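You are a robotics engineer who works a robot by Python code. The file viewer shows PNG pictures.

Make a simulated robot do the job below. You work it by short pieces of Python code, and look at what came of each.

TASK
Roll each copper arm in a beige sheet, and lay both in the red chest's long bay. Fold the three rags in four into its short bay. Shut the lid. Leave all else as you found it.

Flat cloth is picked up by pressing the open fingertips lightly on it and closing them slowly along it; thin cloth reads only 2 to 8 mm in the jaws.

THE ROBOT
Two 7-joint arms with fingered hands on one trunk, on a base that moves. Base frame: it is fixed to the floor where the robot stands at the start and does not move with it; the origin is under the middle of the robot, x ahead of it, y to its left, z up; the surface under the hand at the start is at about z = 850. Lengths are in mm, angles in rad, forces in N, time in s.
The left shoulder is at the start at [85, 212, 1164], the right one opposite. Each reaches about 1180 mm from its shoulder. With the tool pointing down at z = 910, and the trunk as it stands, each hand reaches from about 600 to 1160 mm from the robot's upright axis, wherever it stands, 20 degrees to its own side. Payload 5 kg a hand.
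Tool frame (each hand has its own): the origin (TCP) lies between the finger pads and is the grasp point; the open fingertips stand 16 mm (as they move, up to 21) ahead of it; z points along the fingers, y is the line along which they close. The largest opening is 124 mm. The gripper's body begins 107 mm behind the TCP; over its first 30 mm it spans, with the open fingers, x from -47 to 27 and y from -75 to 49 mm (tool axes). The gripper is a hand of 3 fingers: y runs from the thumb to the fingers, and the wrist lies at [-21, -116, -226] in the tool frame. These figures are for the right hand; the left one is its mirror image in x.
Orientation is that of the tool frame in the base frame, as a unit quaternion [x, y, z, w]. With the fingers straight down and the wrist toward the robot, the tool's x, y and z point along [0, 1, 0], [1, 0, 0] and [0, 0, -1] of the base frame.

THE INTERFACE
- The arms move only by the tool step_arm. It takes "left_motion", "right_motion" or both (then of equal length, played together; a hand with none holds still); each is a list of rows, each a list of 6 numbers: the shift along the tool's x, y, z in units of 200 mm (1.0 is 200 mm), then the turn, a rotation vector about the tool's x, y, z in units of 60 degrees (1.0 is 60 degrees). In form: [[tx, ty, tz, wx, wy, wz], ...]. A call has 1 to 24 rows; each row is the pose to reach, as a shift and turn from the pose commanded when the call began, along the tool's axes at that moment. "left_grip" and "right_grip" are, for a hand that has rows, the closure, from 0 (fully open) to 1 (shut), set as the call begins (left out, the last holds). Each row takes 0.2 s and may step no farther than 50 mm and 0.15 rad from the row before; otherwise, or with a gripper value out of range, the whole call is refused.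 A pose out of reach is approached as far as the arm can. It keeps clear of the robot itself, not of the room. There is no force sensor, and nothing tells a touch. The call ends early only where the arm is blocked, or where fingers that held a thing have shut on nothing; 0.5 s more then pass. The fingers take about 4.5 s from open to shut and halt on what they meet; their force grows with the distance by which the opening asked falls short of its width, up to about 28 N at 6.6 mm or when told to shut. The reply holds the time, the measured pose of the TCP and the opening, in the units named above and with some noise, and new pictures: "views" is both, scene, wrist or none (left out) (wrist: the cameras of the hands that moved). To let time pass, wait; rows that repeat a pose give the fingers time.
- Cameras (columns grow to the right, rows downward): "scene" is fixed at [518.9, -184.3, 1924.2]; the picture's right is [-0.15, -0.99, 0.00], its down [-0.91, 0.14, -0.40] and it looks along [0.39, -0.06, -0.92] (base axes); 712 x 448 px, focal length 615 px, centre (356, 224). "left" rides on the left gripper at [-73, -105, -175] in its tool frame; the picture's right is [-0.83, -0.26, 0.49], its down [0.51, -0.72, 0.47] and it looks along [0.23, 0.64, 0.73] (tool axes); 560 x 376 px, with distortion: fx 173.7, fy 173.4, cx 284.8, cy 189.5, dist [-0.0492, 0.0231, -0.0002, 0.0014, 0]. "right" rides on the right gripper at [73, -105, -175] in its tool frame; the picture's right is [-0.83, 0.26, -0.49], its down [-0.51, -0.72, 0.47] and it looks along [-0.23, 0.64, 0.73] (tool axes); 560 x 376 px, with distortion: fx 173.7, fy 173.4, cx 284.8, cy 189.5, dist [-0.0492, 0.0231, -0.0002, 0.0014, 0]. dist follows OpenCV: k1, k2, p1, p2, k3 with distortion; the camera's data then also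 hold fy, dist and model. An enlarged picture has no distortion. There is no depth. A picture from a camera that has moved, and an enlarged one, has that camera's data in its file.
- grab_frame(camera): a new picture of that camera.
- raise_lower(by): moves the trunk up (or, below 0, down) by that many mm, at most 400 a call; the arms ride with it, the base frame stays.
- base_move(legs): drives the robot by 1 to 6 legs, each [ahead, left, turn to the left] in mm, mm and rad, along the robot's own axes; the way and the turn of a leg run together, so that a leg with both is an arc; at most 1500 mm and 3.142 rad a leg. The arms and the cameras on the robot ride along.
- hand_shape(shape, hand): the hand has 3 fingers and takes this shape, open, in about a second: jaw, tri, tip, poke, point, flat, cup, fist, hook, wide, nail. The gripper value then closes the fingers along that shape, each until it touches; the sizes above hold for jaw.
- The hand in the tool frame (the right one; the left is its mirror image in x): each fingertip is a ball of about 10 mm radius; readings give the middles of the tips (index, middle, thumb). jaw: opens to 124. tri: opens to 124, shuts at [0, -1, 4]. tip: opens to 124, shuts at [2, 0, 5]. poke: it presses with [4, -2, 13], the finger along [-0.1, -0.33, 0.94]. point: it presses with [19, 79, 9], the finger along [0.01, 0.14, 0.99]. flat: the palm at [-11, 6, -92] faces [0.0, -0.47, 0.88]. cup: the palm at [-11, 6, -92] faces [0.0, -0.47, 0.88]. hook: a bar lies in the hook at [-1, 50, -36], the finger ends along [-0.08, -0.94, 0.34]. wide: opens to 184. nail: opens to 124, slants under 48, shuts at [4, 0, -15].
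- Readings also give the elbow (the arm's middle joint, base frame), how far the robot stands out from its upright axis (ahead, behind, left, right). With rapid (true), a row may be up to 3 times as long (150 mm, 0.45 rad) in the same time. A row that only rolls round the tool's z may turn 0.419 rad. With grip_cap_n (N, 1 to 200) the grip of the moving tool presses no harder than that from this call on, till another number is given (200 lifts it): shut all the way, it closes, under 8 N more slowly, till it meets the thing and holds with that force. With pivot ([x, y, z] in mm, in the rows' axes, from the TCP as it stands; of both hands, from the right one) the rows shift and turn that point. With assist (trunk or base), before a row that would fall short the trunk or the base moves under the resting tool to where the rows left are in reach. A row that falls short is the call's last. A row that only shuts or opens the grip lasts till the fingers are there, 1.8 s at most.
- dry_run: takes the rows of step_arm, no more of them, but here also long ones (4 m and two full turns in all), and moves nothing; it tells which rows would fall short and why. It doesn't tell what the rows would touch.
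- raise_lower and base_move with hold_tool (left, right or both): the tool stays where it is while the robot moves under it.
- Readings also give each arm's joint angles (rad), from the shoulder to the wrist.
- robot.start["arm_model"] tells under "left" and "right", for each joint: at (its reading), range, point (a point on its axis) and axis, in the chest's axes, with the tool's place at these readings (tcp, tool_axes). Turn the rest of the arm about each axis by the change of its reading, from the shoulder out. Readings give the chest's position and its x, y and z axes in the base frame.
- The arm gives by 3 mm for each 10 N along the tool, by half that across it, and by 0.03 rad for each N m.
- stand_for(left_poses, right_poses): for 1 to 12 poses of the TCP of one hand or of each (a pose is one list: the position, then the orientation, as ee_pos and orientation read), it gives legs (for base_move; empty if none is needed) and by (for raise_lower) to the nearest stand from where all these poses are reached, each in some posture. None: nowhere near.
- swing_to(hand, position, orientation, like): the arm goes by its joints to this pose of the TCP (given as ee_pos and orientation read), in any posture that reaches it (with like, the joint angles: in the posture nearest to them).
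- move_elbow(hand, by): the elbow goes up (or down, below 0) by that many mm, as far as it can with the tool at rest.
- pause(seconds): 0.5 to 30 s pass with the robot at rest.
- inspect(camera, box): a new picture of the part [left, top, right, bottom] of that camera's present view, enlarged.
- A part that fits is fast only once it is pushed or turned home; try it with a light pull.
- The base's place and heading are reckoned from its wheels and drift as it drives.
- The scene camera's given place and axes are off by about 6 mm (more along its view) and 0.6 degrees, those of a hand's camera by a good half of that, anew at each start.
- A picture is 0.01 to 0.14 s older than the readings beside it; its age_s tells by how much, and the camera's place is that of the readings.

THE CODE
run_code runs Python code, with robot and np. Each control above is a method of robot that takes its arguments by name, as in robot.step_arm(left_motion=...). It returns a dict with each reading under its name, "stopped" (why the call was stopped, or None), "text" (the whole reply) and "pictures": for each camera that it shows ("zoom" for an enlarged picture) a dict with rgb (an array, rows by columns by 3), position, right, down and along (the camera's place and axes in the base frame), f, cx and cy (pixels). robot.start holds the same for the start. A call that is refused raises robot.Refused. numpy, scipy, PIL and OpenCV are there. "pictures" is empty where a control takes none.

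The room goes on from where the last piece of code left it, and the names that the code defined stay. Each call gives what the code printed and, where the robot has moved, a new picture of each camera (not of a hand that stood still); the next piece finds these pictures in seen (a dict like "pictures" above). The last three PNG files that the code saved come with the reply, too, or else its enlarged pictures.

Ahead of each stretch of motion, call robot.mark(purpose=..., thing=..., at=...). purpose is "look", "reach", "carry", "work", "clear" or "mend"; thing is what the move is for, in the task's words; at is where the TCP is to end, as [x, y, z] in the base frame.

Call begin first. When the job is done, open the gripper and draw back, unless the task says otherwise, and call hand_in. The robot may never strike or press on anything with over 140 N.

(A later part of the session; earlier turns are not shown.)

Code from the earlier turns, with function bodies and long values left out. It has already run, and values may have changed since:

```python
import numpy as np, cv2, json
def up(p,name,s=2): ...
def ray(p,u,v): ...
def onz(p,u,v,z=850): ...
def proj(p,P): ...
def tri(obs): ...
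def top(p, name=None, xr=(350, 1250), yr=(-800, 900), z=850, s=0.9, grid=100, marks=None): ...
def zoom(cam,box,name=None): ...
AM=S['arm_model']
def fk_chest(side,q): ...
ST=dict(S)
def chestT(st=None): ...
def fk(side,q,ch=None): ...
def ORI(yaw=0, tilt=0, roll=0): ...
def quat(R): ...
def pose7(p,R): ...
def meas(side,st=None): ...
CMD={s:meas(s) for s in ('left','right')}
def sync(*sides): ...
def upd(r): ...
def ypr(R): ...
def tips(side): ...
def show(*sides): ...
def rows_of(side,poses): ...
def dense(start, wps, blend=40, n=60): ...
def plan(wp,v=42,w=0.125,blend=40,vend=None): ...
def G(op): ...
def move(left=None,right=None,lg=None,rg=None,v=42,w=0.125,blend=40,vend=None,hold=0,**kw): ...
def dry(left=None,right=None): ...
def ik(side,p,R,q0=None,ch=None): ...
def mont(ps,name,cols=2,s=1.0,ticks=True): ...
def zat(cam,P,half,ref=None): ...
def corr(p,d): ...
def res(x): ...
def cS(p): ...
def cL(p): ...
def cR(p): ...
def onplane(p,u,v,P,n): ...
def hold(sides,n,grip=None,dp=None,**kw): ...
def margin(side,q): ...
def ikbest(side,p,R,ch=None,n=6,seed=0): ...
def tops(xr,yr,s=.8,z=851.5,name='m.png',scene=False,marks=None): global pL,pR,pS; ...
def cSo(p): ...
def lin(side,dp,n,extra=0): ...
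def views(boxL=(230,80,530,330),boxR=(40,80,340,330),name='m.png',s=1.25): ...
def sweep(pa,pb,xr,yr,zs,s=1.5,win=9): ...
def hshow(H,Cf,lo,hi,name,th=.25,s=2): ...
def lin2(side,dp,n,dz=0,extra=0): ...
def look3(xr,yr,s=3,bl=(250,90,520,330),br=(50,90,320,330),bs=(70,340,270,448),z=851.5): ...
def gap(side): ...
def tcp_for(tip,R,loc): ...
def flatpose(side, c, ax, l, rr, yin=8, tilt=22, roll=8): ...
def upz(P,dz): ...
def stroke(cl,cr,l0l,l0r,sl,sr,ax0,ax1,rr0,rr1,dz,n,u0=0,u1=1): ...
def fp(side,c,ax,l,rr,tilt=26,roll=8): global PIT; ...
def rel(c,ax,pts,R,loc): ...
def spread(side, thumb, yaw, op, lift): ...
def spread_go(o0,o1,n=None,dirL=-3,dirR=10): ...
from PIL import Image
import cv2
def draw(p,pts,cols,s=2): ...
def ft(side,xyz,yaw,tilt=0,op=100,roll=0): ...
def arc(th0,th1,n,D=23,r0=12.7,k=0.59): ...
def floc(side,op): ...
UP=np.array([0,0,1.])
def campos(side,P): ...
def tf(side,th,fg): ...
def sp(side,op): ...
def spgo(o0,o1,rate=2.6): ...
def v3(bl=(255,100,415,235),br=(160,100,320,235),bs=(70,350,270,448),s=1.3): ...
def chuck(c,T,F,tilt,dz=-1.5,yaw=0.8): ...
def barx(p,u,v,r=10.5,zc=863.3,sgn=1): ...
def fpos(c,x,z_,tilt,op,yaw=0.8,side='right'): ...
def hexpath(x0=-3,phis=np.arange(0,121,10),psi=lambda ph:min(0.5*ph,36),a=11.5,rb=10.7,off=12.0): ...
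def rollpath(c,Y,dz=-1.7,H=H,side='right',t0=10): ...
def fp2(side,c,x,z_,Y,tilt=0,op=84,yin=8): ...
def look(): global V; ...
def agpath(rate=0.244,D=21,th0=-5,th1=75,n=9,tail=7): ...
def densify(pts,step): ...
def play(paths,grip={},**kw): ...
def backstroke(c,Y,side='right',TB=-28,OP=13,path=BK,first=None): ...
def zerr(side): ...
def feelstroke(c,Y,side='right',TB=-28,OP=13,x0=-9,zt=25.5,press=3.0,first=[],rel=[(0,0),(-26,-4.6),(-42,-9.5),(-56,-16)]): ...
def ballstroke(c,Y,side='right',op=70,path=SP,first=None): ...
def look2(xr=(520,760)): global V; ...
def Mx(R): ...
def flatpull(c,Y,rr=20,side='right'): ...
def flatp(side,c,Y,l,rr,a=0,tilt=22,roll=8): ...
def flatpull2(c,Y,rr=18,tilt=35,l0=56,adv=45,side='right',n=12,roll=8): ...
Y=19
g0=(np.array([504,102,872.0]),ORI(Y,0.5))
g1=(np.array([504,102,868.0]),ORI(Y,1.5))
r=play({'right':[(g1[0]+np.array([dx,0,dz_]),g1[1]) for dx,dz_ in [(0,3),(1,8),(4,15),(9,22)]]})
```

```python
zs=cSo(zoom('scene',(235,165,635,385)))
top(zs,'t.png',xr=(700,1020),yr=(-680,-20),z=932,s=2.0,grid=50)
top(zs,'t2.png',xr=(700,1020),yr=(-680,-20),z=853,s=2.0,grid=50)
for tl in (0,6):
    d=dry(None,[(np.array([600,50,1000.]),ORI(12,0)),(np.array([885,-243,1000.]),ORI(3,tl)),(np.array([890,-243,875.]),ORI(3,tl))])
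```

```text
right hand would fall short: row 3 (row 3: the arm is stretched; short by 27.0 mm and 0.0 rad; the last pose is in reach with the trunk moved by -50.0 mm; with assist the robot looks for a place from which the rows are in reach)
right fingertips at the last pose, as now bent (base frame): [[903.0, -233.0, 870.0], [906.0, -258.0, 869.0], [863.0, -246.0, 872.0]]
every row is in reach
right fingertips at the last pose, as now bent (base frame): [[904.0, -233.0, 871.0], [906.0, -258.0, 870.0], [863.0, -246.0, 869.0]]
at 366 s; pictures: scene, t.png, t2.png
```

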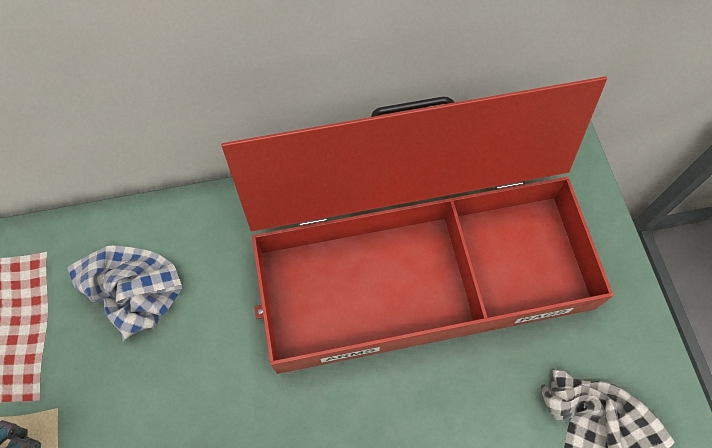

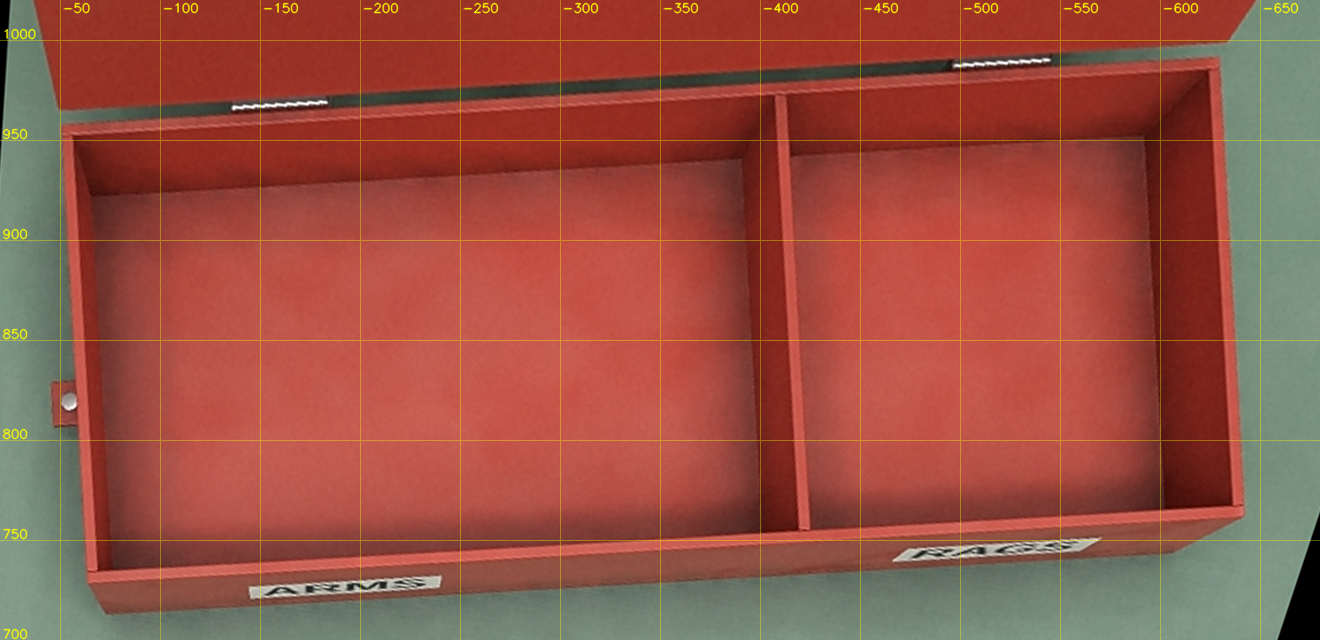

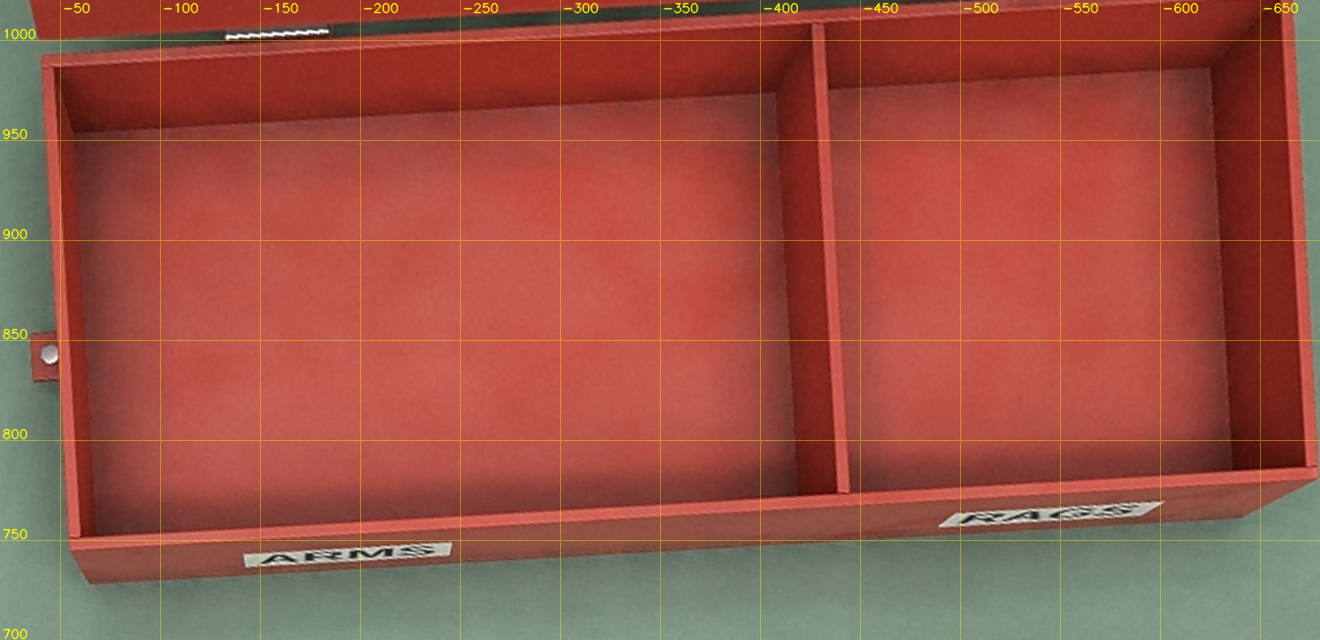

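```python
p,R=CMD['right']
W=[(p+np.array([25,-10,70]),ORI(17,3)),(np.array([680,-120,1045.]),ORI(8,6)),(np.array([840,-225,1035.]),ORI(3.3,6)),(np.array([868,-224,950.]),ORI(3.3,6))]
d=dry(None,W+[(np.array([885,-223,875.]),ORI(3.3,6))])
robot.mark(purpose='carry',thing='copper arm rolled in beige sheet',at=[885,-223,877])
r=move(None,W,v=36,blend=50,vend=14); show('right'); print(r['right_fingertips'])
zs=zoom('scene',(235,165,535,385)); Image.fromarray(cv2.resize(zs['rgb'],None,fx=1.5,fy=1.5)).save('s.png')
Image.fromarray(cv2.resize(zoom('right',(130,110,430,340))['rgb'],None,fx=1.5,fy=1.5)).save('h.png')
```

```text
every row is in reach
right fingertips at the last pose, as now bent (base frame): [[899.0, -213.0, 871.0], [902.0, -238.0, 870.0], [859.0, -226.0, 869.0]]
right pos [ 869.5 -225.1  950. ] ytr [3.3 6.  0.2] err [ 1.5 -1.1  0. ] open 13.0 tips [[884.5, -214.6, 946.7], [886.2, -239.3, 944.8], [843.3, -229.6, 943.7]]
[[9.4, 15.4, 4.5], [-15.4, 15.2, 6.4], [-2.6, -26.9, 4.2]]
at 371 s; pictures: scene, right, s.png, h.png
```

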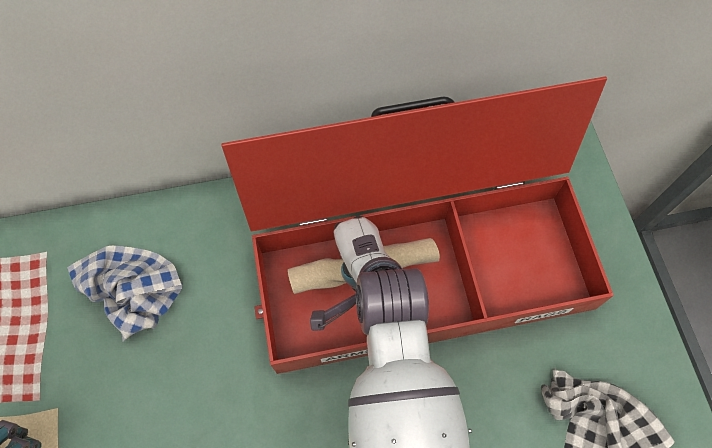

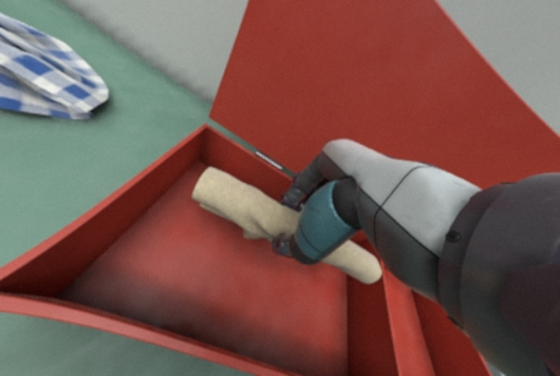

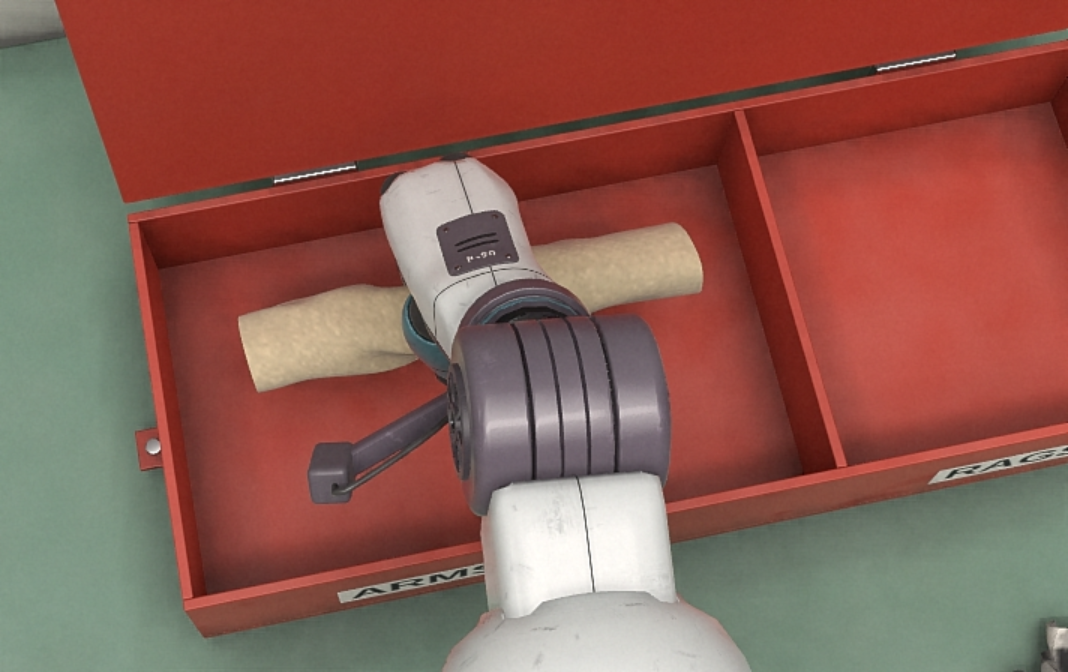

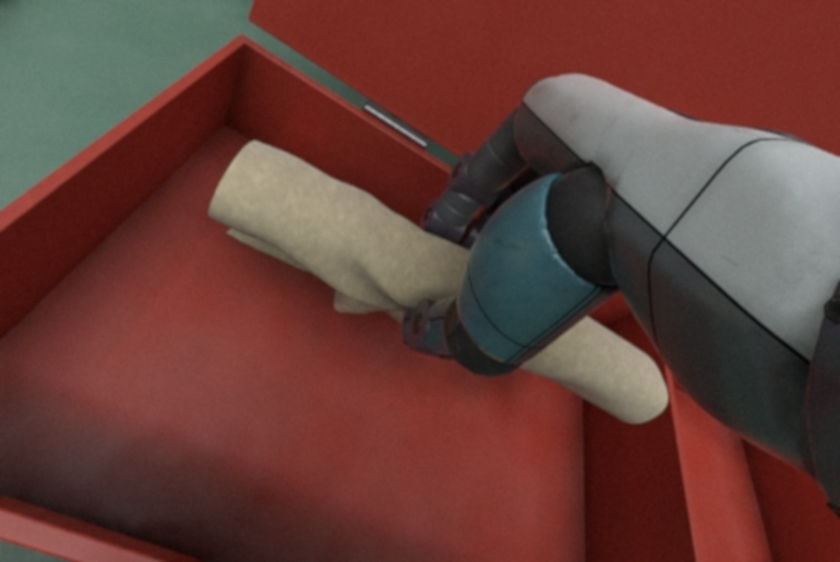

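```python
R6=ORI(3.3,6)
W=[(np.array([838,-226,953.]),R6),(np.array([845,-225.5,935.]),R6),(np.array([884,-223,884.]),R6),(np.array([884,-223,879.]),R6)]
r=move(None,W,v=16,blend=8,vend=5); show('right')
zs=zoom('scene',(235,165,535,385)); Image.fromarray(cv2.resize(zs['rgb'],None,fx=1.5,fy=1.5)).save('s.png')
Image.fromarray(cv2.resize(zoom('right',(130,110,430,340))['rgb'],None,fx=1.5,fy=1.5)).save('h.png')
```

```text
right pos [ 883.9 -222.8  878.4] ytr [3.3 6.  0.1] err [-0.1  0.2 -0.6] open 12.4 tips [[898.9, -212.3, 875.1], [900.6, -237.1, 873.2], [857.7, -227.3, 872.1]]
at 373 s; pictures: scene, right, s.png, h.png
```

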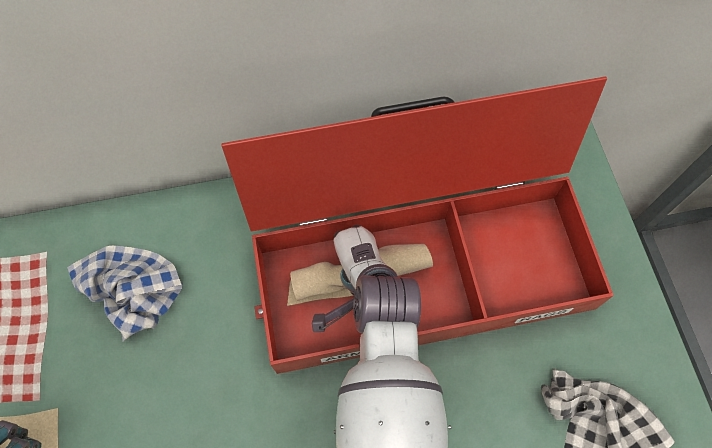

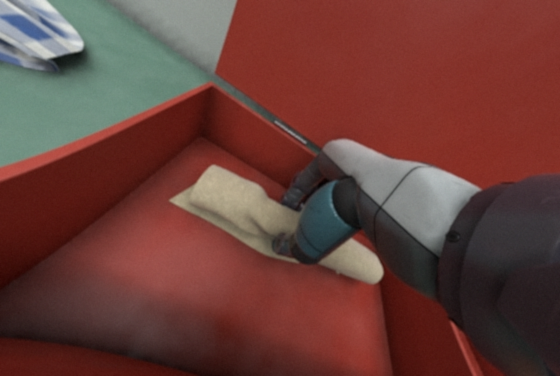

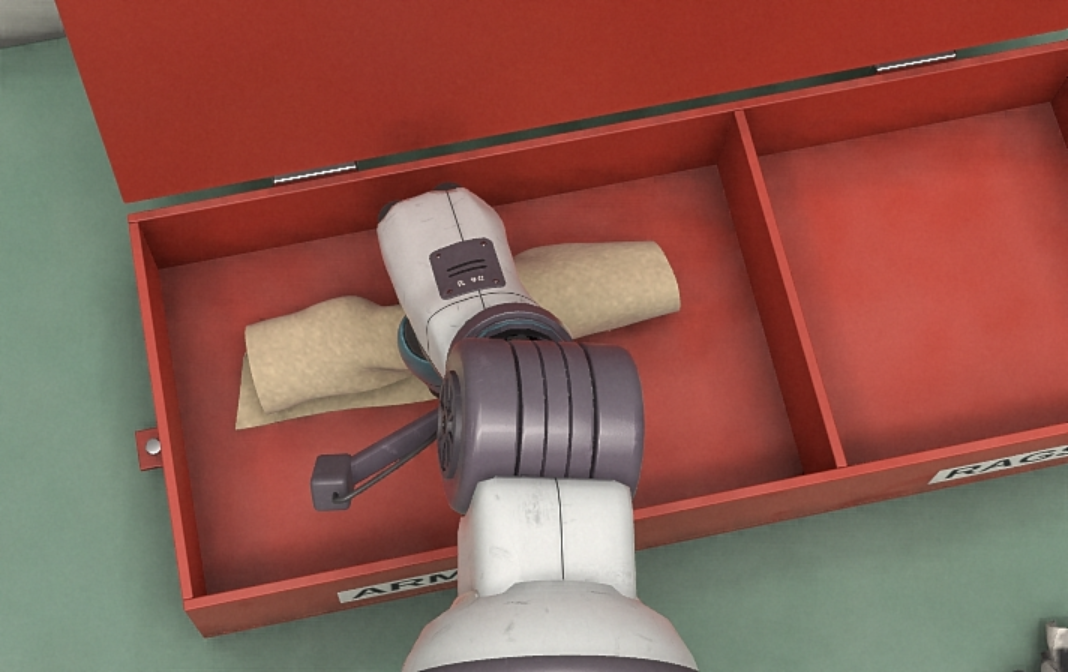

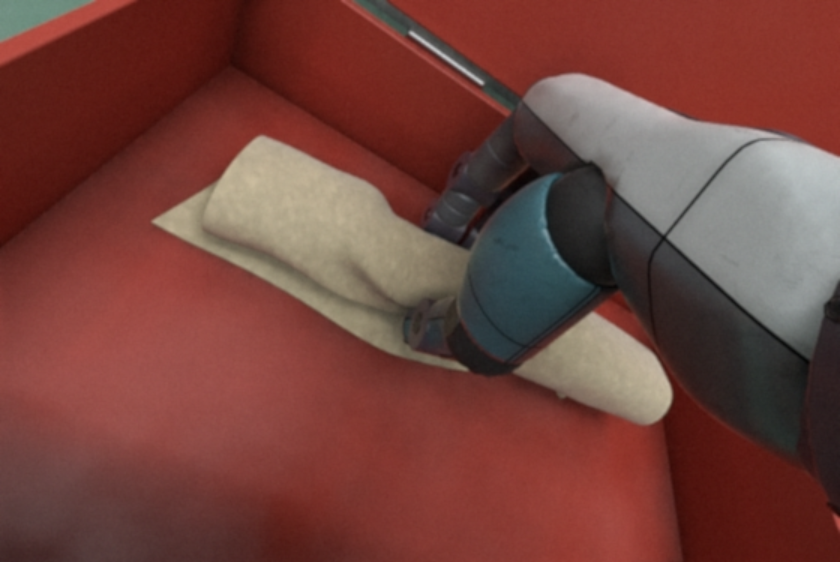

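```python
g=(np.array([884,-223,875.]),R6)
r=play({'right':[upz(g,2),g]}); show('right')
if zerr('right')<0.3:
    g=upz(g,-2); r=play({'right':[g]}); show('right')
robot.mark(purpose='clear',thing='copper arm rolled in beige sheet',at=[800,-150,1020])
g=upz(g,1)
r=play({'right':[g]*5+[(g[0]+np.array([-3,0,0]),R6)]*4},{'right':G(58)}); show('right')
r=move(None,[(g[0]+np.array([-5,0,50]),R6),(np.array([840,-200,990.]),R6),(np.array([700,-40,1020.]),ORI(3,6))],v=32,blend=30)
zs=zoom('scene',(255,200,475,370)); Image.fromarray(cv2.resize(zs['rgb'],None,fx=1.8,fy=1.8)).save('s.png')
```

```text
right pos [ 884.3 -222.4  877.2] ytr [3.2 5.9 0.1] err [0.3 0.6 2.2] open 12.4 tips [[899.0, -214.6, 873.3], [901.0, -236.7, 872.0], [859.9, -226.0, 871.0]]
right pos [ 881.1 -222.5  878.3] ytr [3.2 5.8 0. ] err [0.1 0.5 2.3] open 60.5 tips [[920.0, -211.5, 876.2], [920.4, -235.8, 876.7], [839.0, -225.6, 871.6]]
at 379 s; pictures: scene, right, s.png
```

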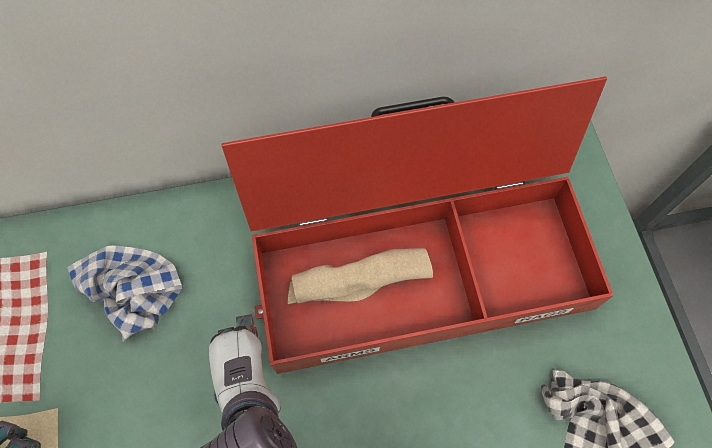

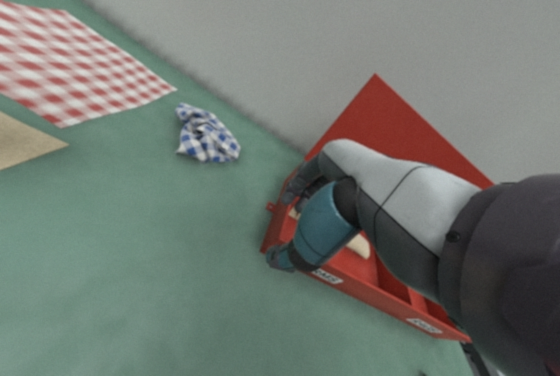

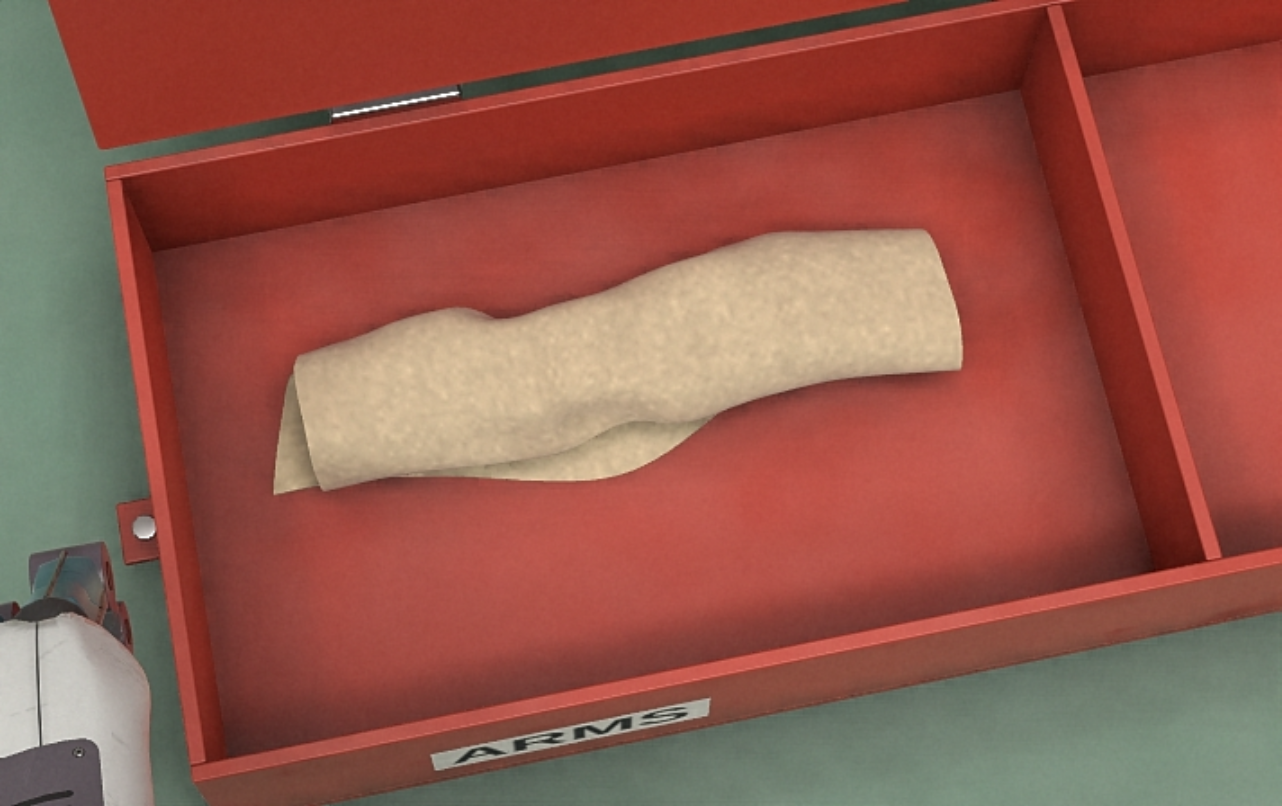

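```python
pl=cL(robot.grab_frame(camera='left')['pictures']['left'])
top(pl,'t.png',xr=(370,780),yr=(260,640),z=851.5,s=2.2,grid=50)
Image.fromarray(cv2.resize(pl['rgb'],None,fx=2,fy=2)).save('a.png')
print(ST['left_joint angles'],ST['chest position'],np.round(robot.start['arm_model']['left']['range'],2))
```

```text
[2.004, 0.737, -1.986, 1.944, 0.703, -0.78, 1.239] [-80.0, 278.6, 1305.8] [[-1.15  2.97]
 [-0.4   2.57]
 [-2.57  2.57]
 [ 0.03  2.51]
 [-2.86  2.86]
 [-2.01  2.01]
 [-3.    3.  ]]
at 379 s; pictures: t.png, a.png
```

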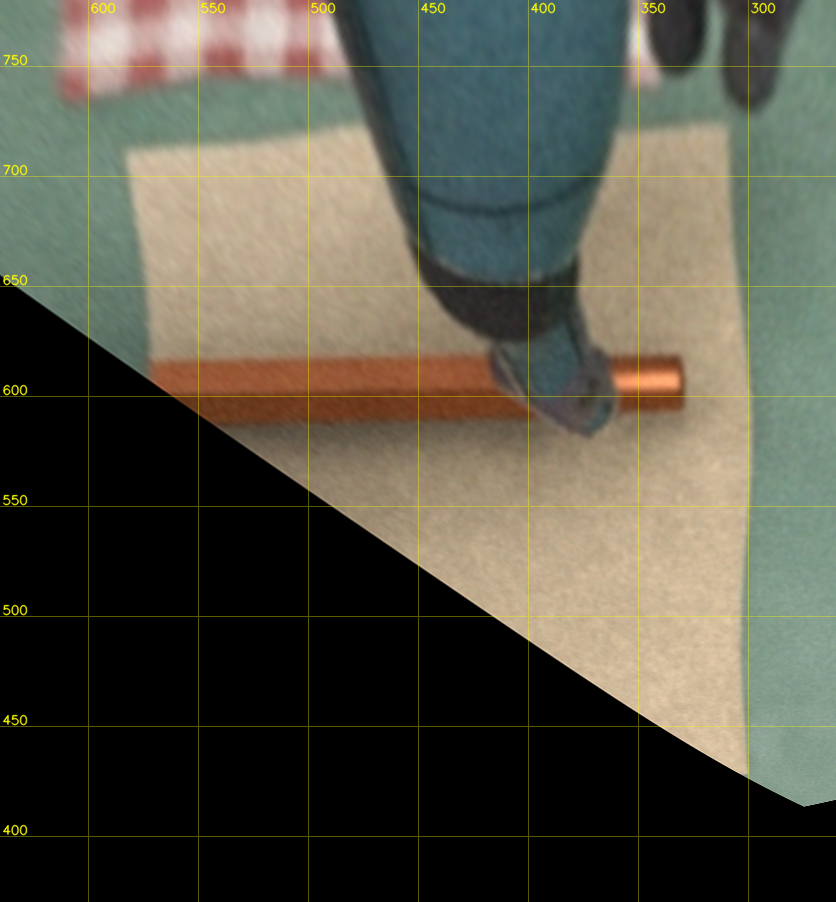

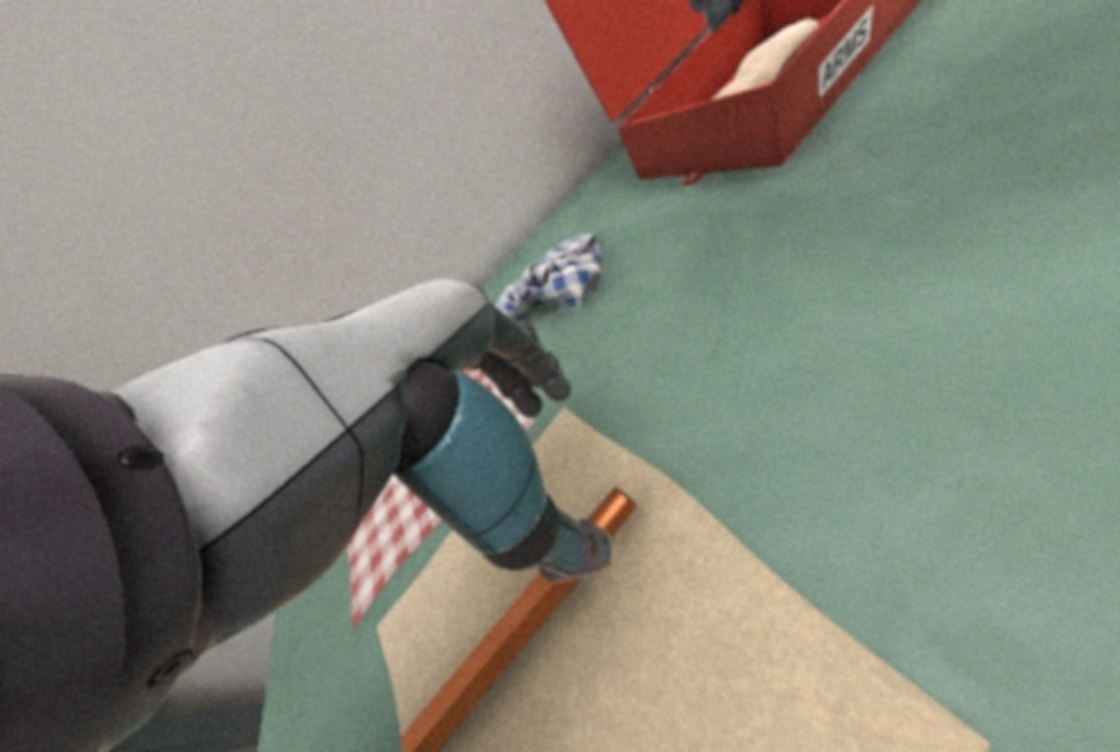

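```python
pS=robot.grab_frame(camera='scene')['pictures']['scene']
Image.fromarray(cv2.resize(pS['rgb'],None,fx=2,fy=2,interpolation=cv2.INTER_CUBIC)).save('s.png')
pL=robot.grab_frame(camera='left')['pictures']['left']; pR=robot.grab_frame(camera='right')['pictures']['right']
mont([pL,pR],'h.png',s=1.4)
show()
```

```text
left pos [610.8 334.7 935. ] ytr [-25.2   8.    0. ] err [ 0.8 -0.3  0. ] open 85.3 tips [[654.3, 304.8, 936.4], [665.4, 327.4, 937.3], [563.3, 356.3, 925.5]]
right pos [ 700.3  -40.5 1019.9] ytr [ 2.8  6.1 -0.1] err [ 0.3 -0.5 -0.1] open 59.4 tips [[739.3, -29.7, 1018.0], [739.6, -54.0, 1018.5], [659.7, -43.2, 1013.0]]
at 379 s; pictures: s.png, h.png
```

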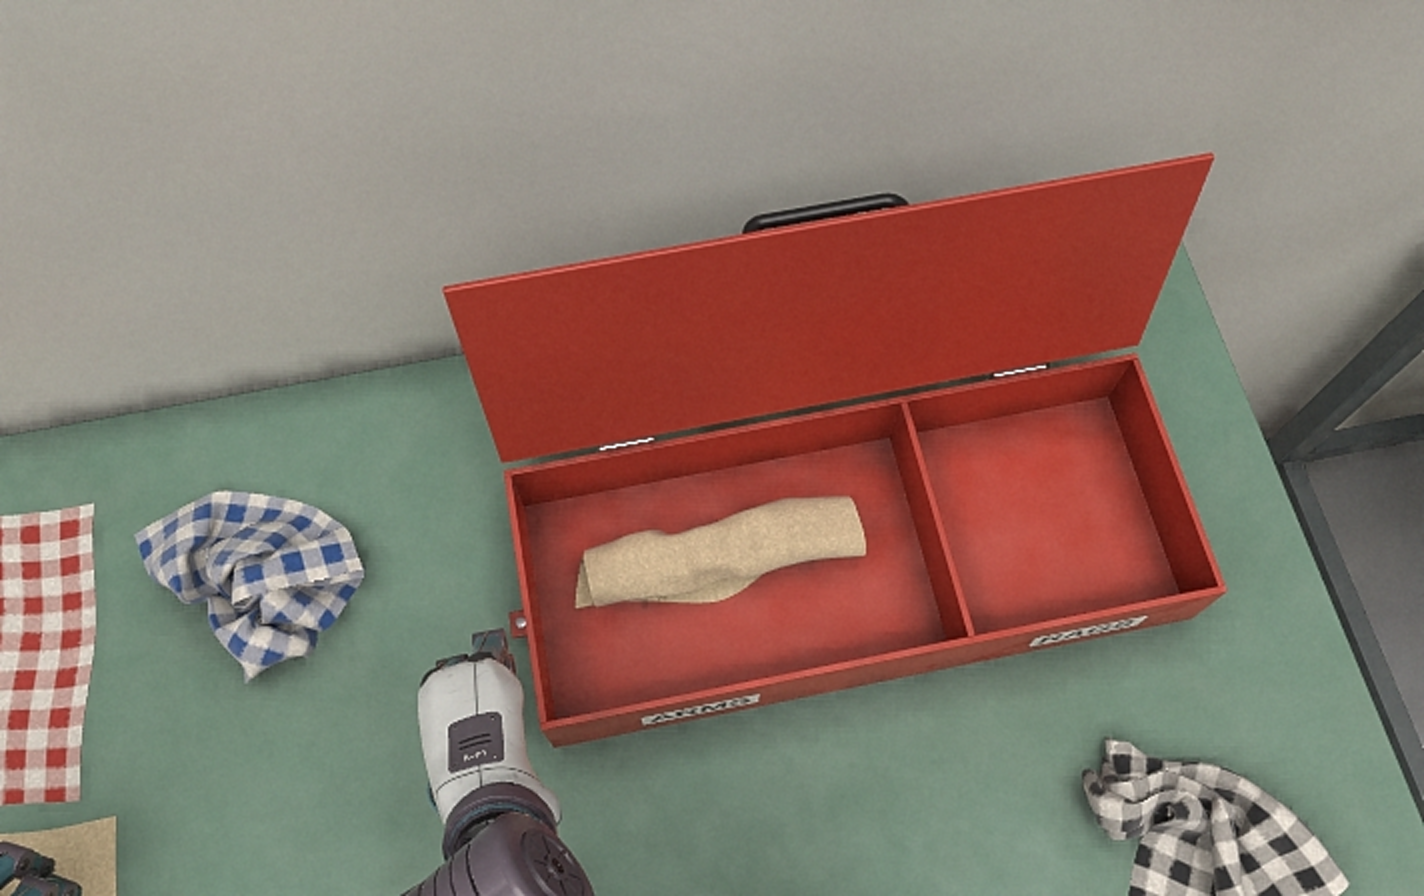

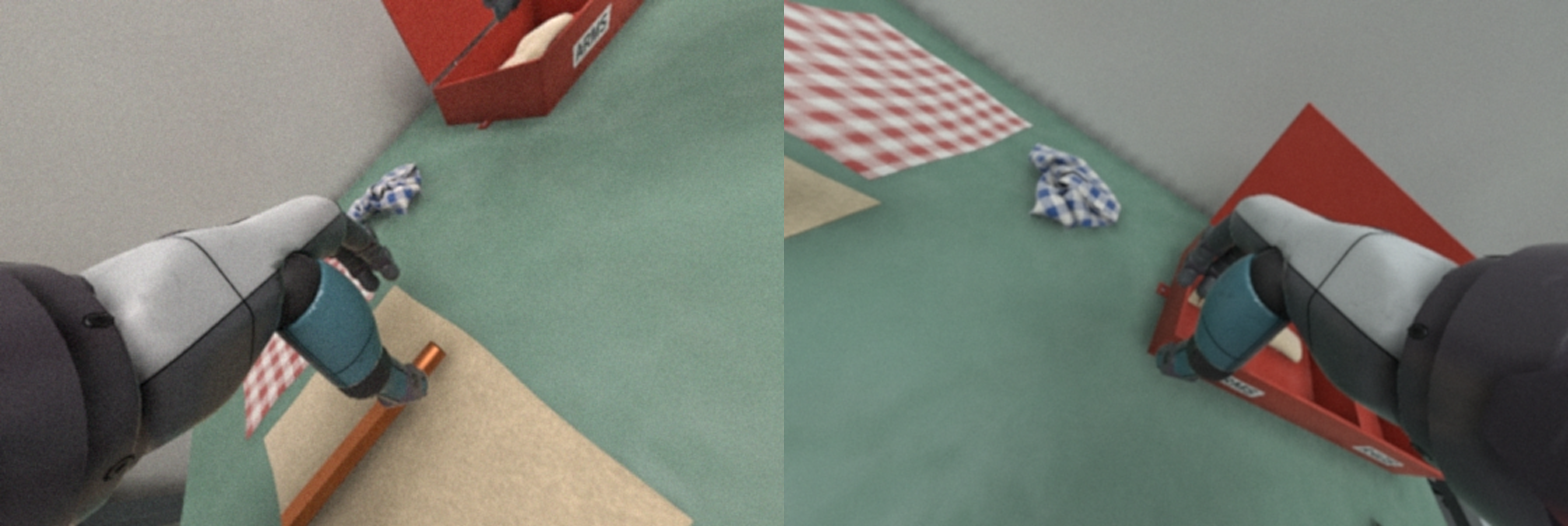

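```python
def sideview(p,side,xt,yr=(-130,150),zr=(-170,40),s=3.5):
    P,R=meas(side)
    W=int((yr[1]-yr[0])*s);H=int((zr[1]-zr[0])*s)
    yy=yr[0]+(np.arange(W)+.5)/s; zz=zr[0]+(np.arange(H)+.5)/s
    Y,Z=np.meshgrid(yy,zz)
    Q=np.stack([np.full_like(Y,xt),Y,Z],-1)@R.T+P
    uv=proj(p,Q).astype(np.float32)
    im=cv2.remap(np.ascontiguousarray(p['rgb']),uv[...,0],uv[...,1],cv2.INTER_CUBIC)
    for y in range(-120,150,20):
        c=int((y-yr[0])*s); cv2.line(im,(c,0),(c,H),(255,255,0),1); cv2.putText(im,str(y),(c+2,12),0,.4,(255,255,0),1)
    for z in range(-160,41,20):
        r=int((z-zr[0])*s); cv2.line(im,(0,r),(W,r),(255,255,0),1); cv2.putText(im,str(z),(2,r-2),0,.4,(255,255,0),1)
    return im
a=zoom('left',(170,120,350,320))
Image.fromarray(cv2.resize(a['rgb'],None,fx=1.8,fy=1.8,interpolation=cv2.INTER_CUBIC)).save('h.png')
Image.fromarray(sideview(cL(a),'left',-9)).save('s.png')
top(cL(pL),'m.png',xr=(350,780),yr=(250,650),z=852,s=2,grid=50)
print(ST['left_fingertips'], {k:v for k,v in ST.items() if 'stand' in k or 'out' in k or 'chest' in k or 'base' in k})
```

```text
[[-9.3, 51.8, 4.5], [15.9, 52.7, 3.7], [0.1, -52.9, 3.5]] {'stands out': [900.0, 260.0, 600.0, 660.0], 'chest position': [-80.0, 278.6, 1305.8], 'chest axes': [[0.9313, -0.0017, -0.3643], [0.0018, 1.0, 0.0], [0.3643, -0.0006, 0.9313]], "left joints allow a turn about the tool's z of": [0.524, -2.269], "right joints allow a turn about the tool's z of": [1.222, -3.316], 'right hand out of reach, approached as far as the arm can': 'row 1'}
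at 379 s; pictures: h.png, s.png, m.png
```

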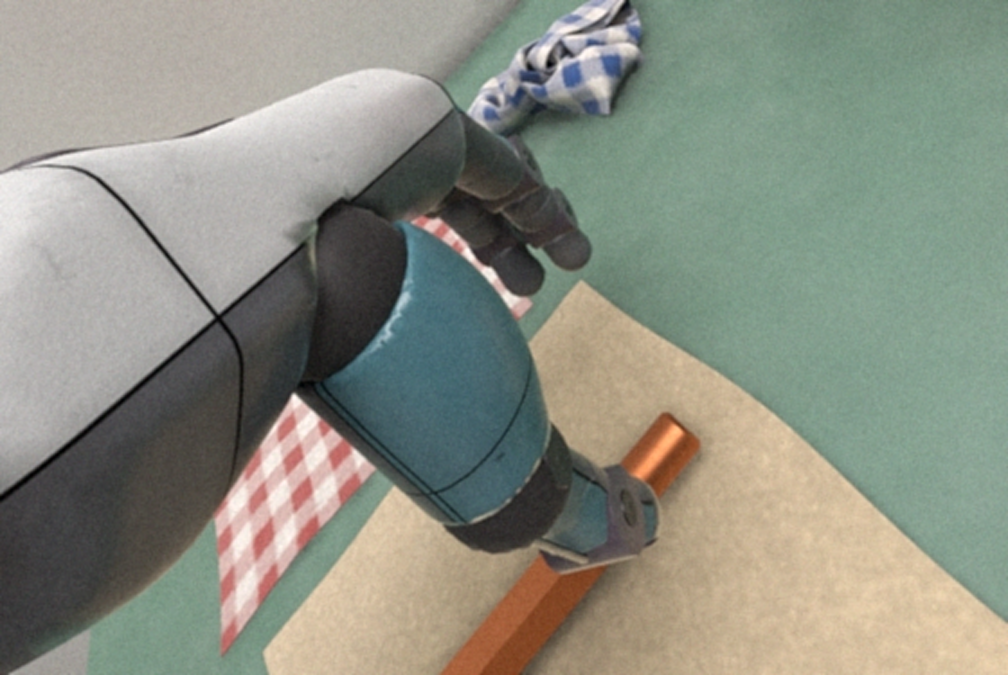

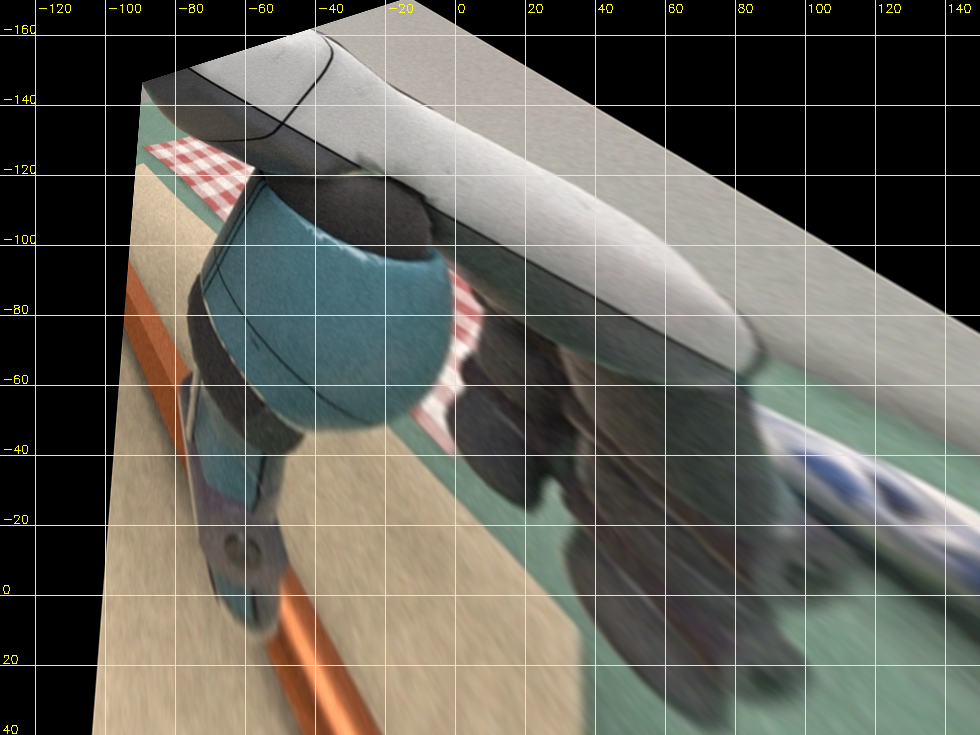

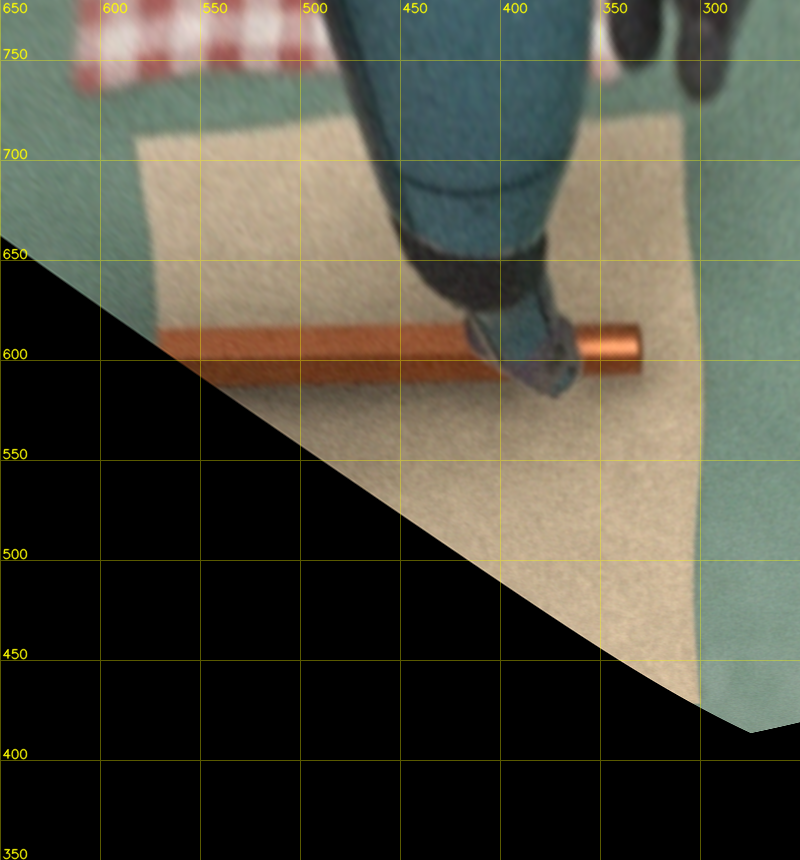

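```python
def th(side,xyz,yaw,tilt,op):
    R=ORI(yaw,tilt); return (np.array(xyz,float)-R@np.array([0,-(op/2+10.2),3.0]),R)
Y=2.5; f=np.array([np.cos(np.radians(Y)),np.sin(np.radians(Y)),0])
c=np.array([443,445,863.5])
L=[(np.array([599,441,905.]),ORI(1,2)),(np.array([599,441,866.]),ORI(1,2)),(np.array([552,441,866.]),ORI(1,2)),(np.array([443,441,874.]),ORI(2,2)),(np.array([443,441,910.]),ORI(2,10))]
for x,z_,t in [(-85,20,30),(-80,-30,40),(-62,-34,40),(-48,8,38),(-8,27.5,30),(0,21,25),(26,12,10),(37,3.5,4)]:
    L.append(th('left',c+f*x+UP*z_,Y,t,124))
r=dry(left=L)
r=dry(right=[(np.array([560,170,960.]),ORI(45,10))])
print(AM['left']['range'])
```

```text
every row is in reach
left fingertips at the last pose, as now bent (base frame): [[606.0, 444.0, 870.0], [605.0, 469.0, 871.0], [500.0, 447.0, 866.0]]
every row is in reach
right fingertips at the last pose, as now bent (base frame): [[582.0, 204.0, 961.0], [599.0, 187.0, 961.0], [532.0, 141.0, 950.0]]
[[-1.15192, 2.96706], [-0.40143, 2.56563], [-2.56563, 2.56563], [0.03491, 2.51327], [-2.86234, 2.86234], [-2.00713, 2.00713], [-3.00197, 3.00197]]
at 379 s; pictures: scene
```

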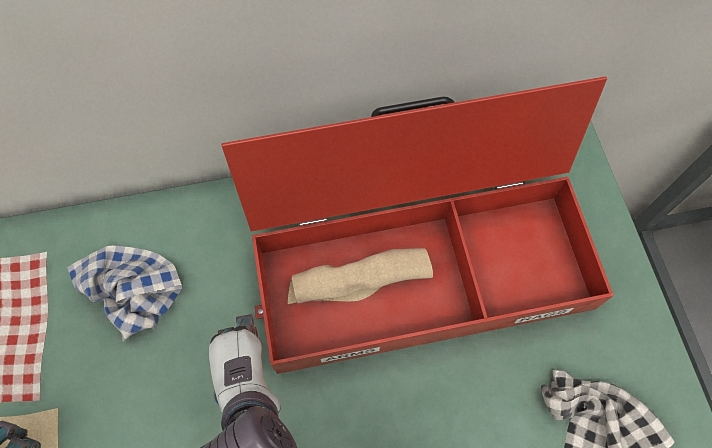

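```python
PR=(np.array([600,195,908.]),ORI(62,28))
r=robot.dry_run(right_motion=rows_of('right',[(np.array([640,100,980.]),ORI(35,18)),PR])); print(r['text'])
if 'every row' in r['text']:
    robot.mark(purpose='reach',thing='second copper arm',at=[599,441,900])
    move(left=[(np.array([603,400,925.]),ORI(-8,4)),(np.array([599,441,902.]),ORI(1,2))],right=[(np.array([640,100,980.]),ORI(35,18)),PR],lg=G(64))
    show()
    tops((350,780),(250,650),s=1.8,z=863)
    mont([pL,pR],'h.png',s=1.4)
```

```text
every row is in reach
right fingertips at the last pose, as now bent (base frame): [[610.0, 232.0, 921.0], [631.0, 221.0, 921.0], [584.0, 164.0, 886.0]]
left pos [599.7 440.2 901.8] ytr [ 1.   2.1 -0.1] err [ 0.7 -0.8 -0.2] open 64.8 tips [[642.5, 432.3, 896.9], [641.4, 457.6, 897.0], [556.4, 438.7, 897.3]]
right pos [600.3 195.5 908.2] ytr [62.1 28.   0.1] err [0.3 0.5 0.2] open 59.4 tips [[609.9, 232.6, 921.2], [631.0, 220.3, 921.2], [584.4, 164.1, 886.7]]
at 382 s; pictures: scene, right, left, m.png, h.png
```

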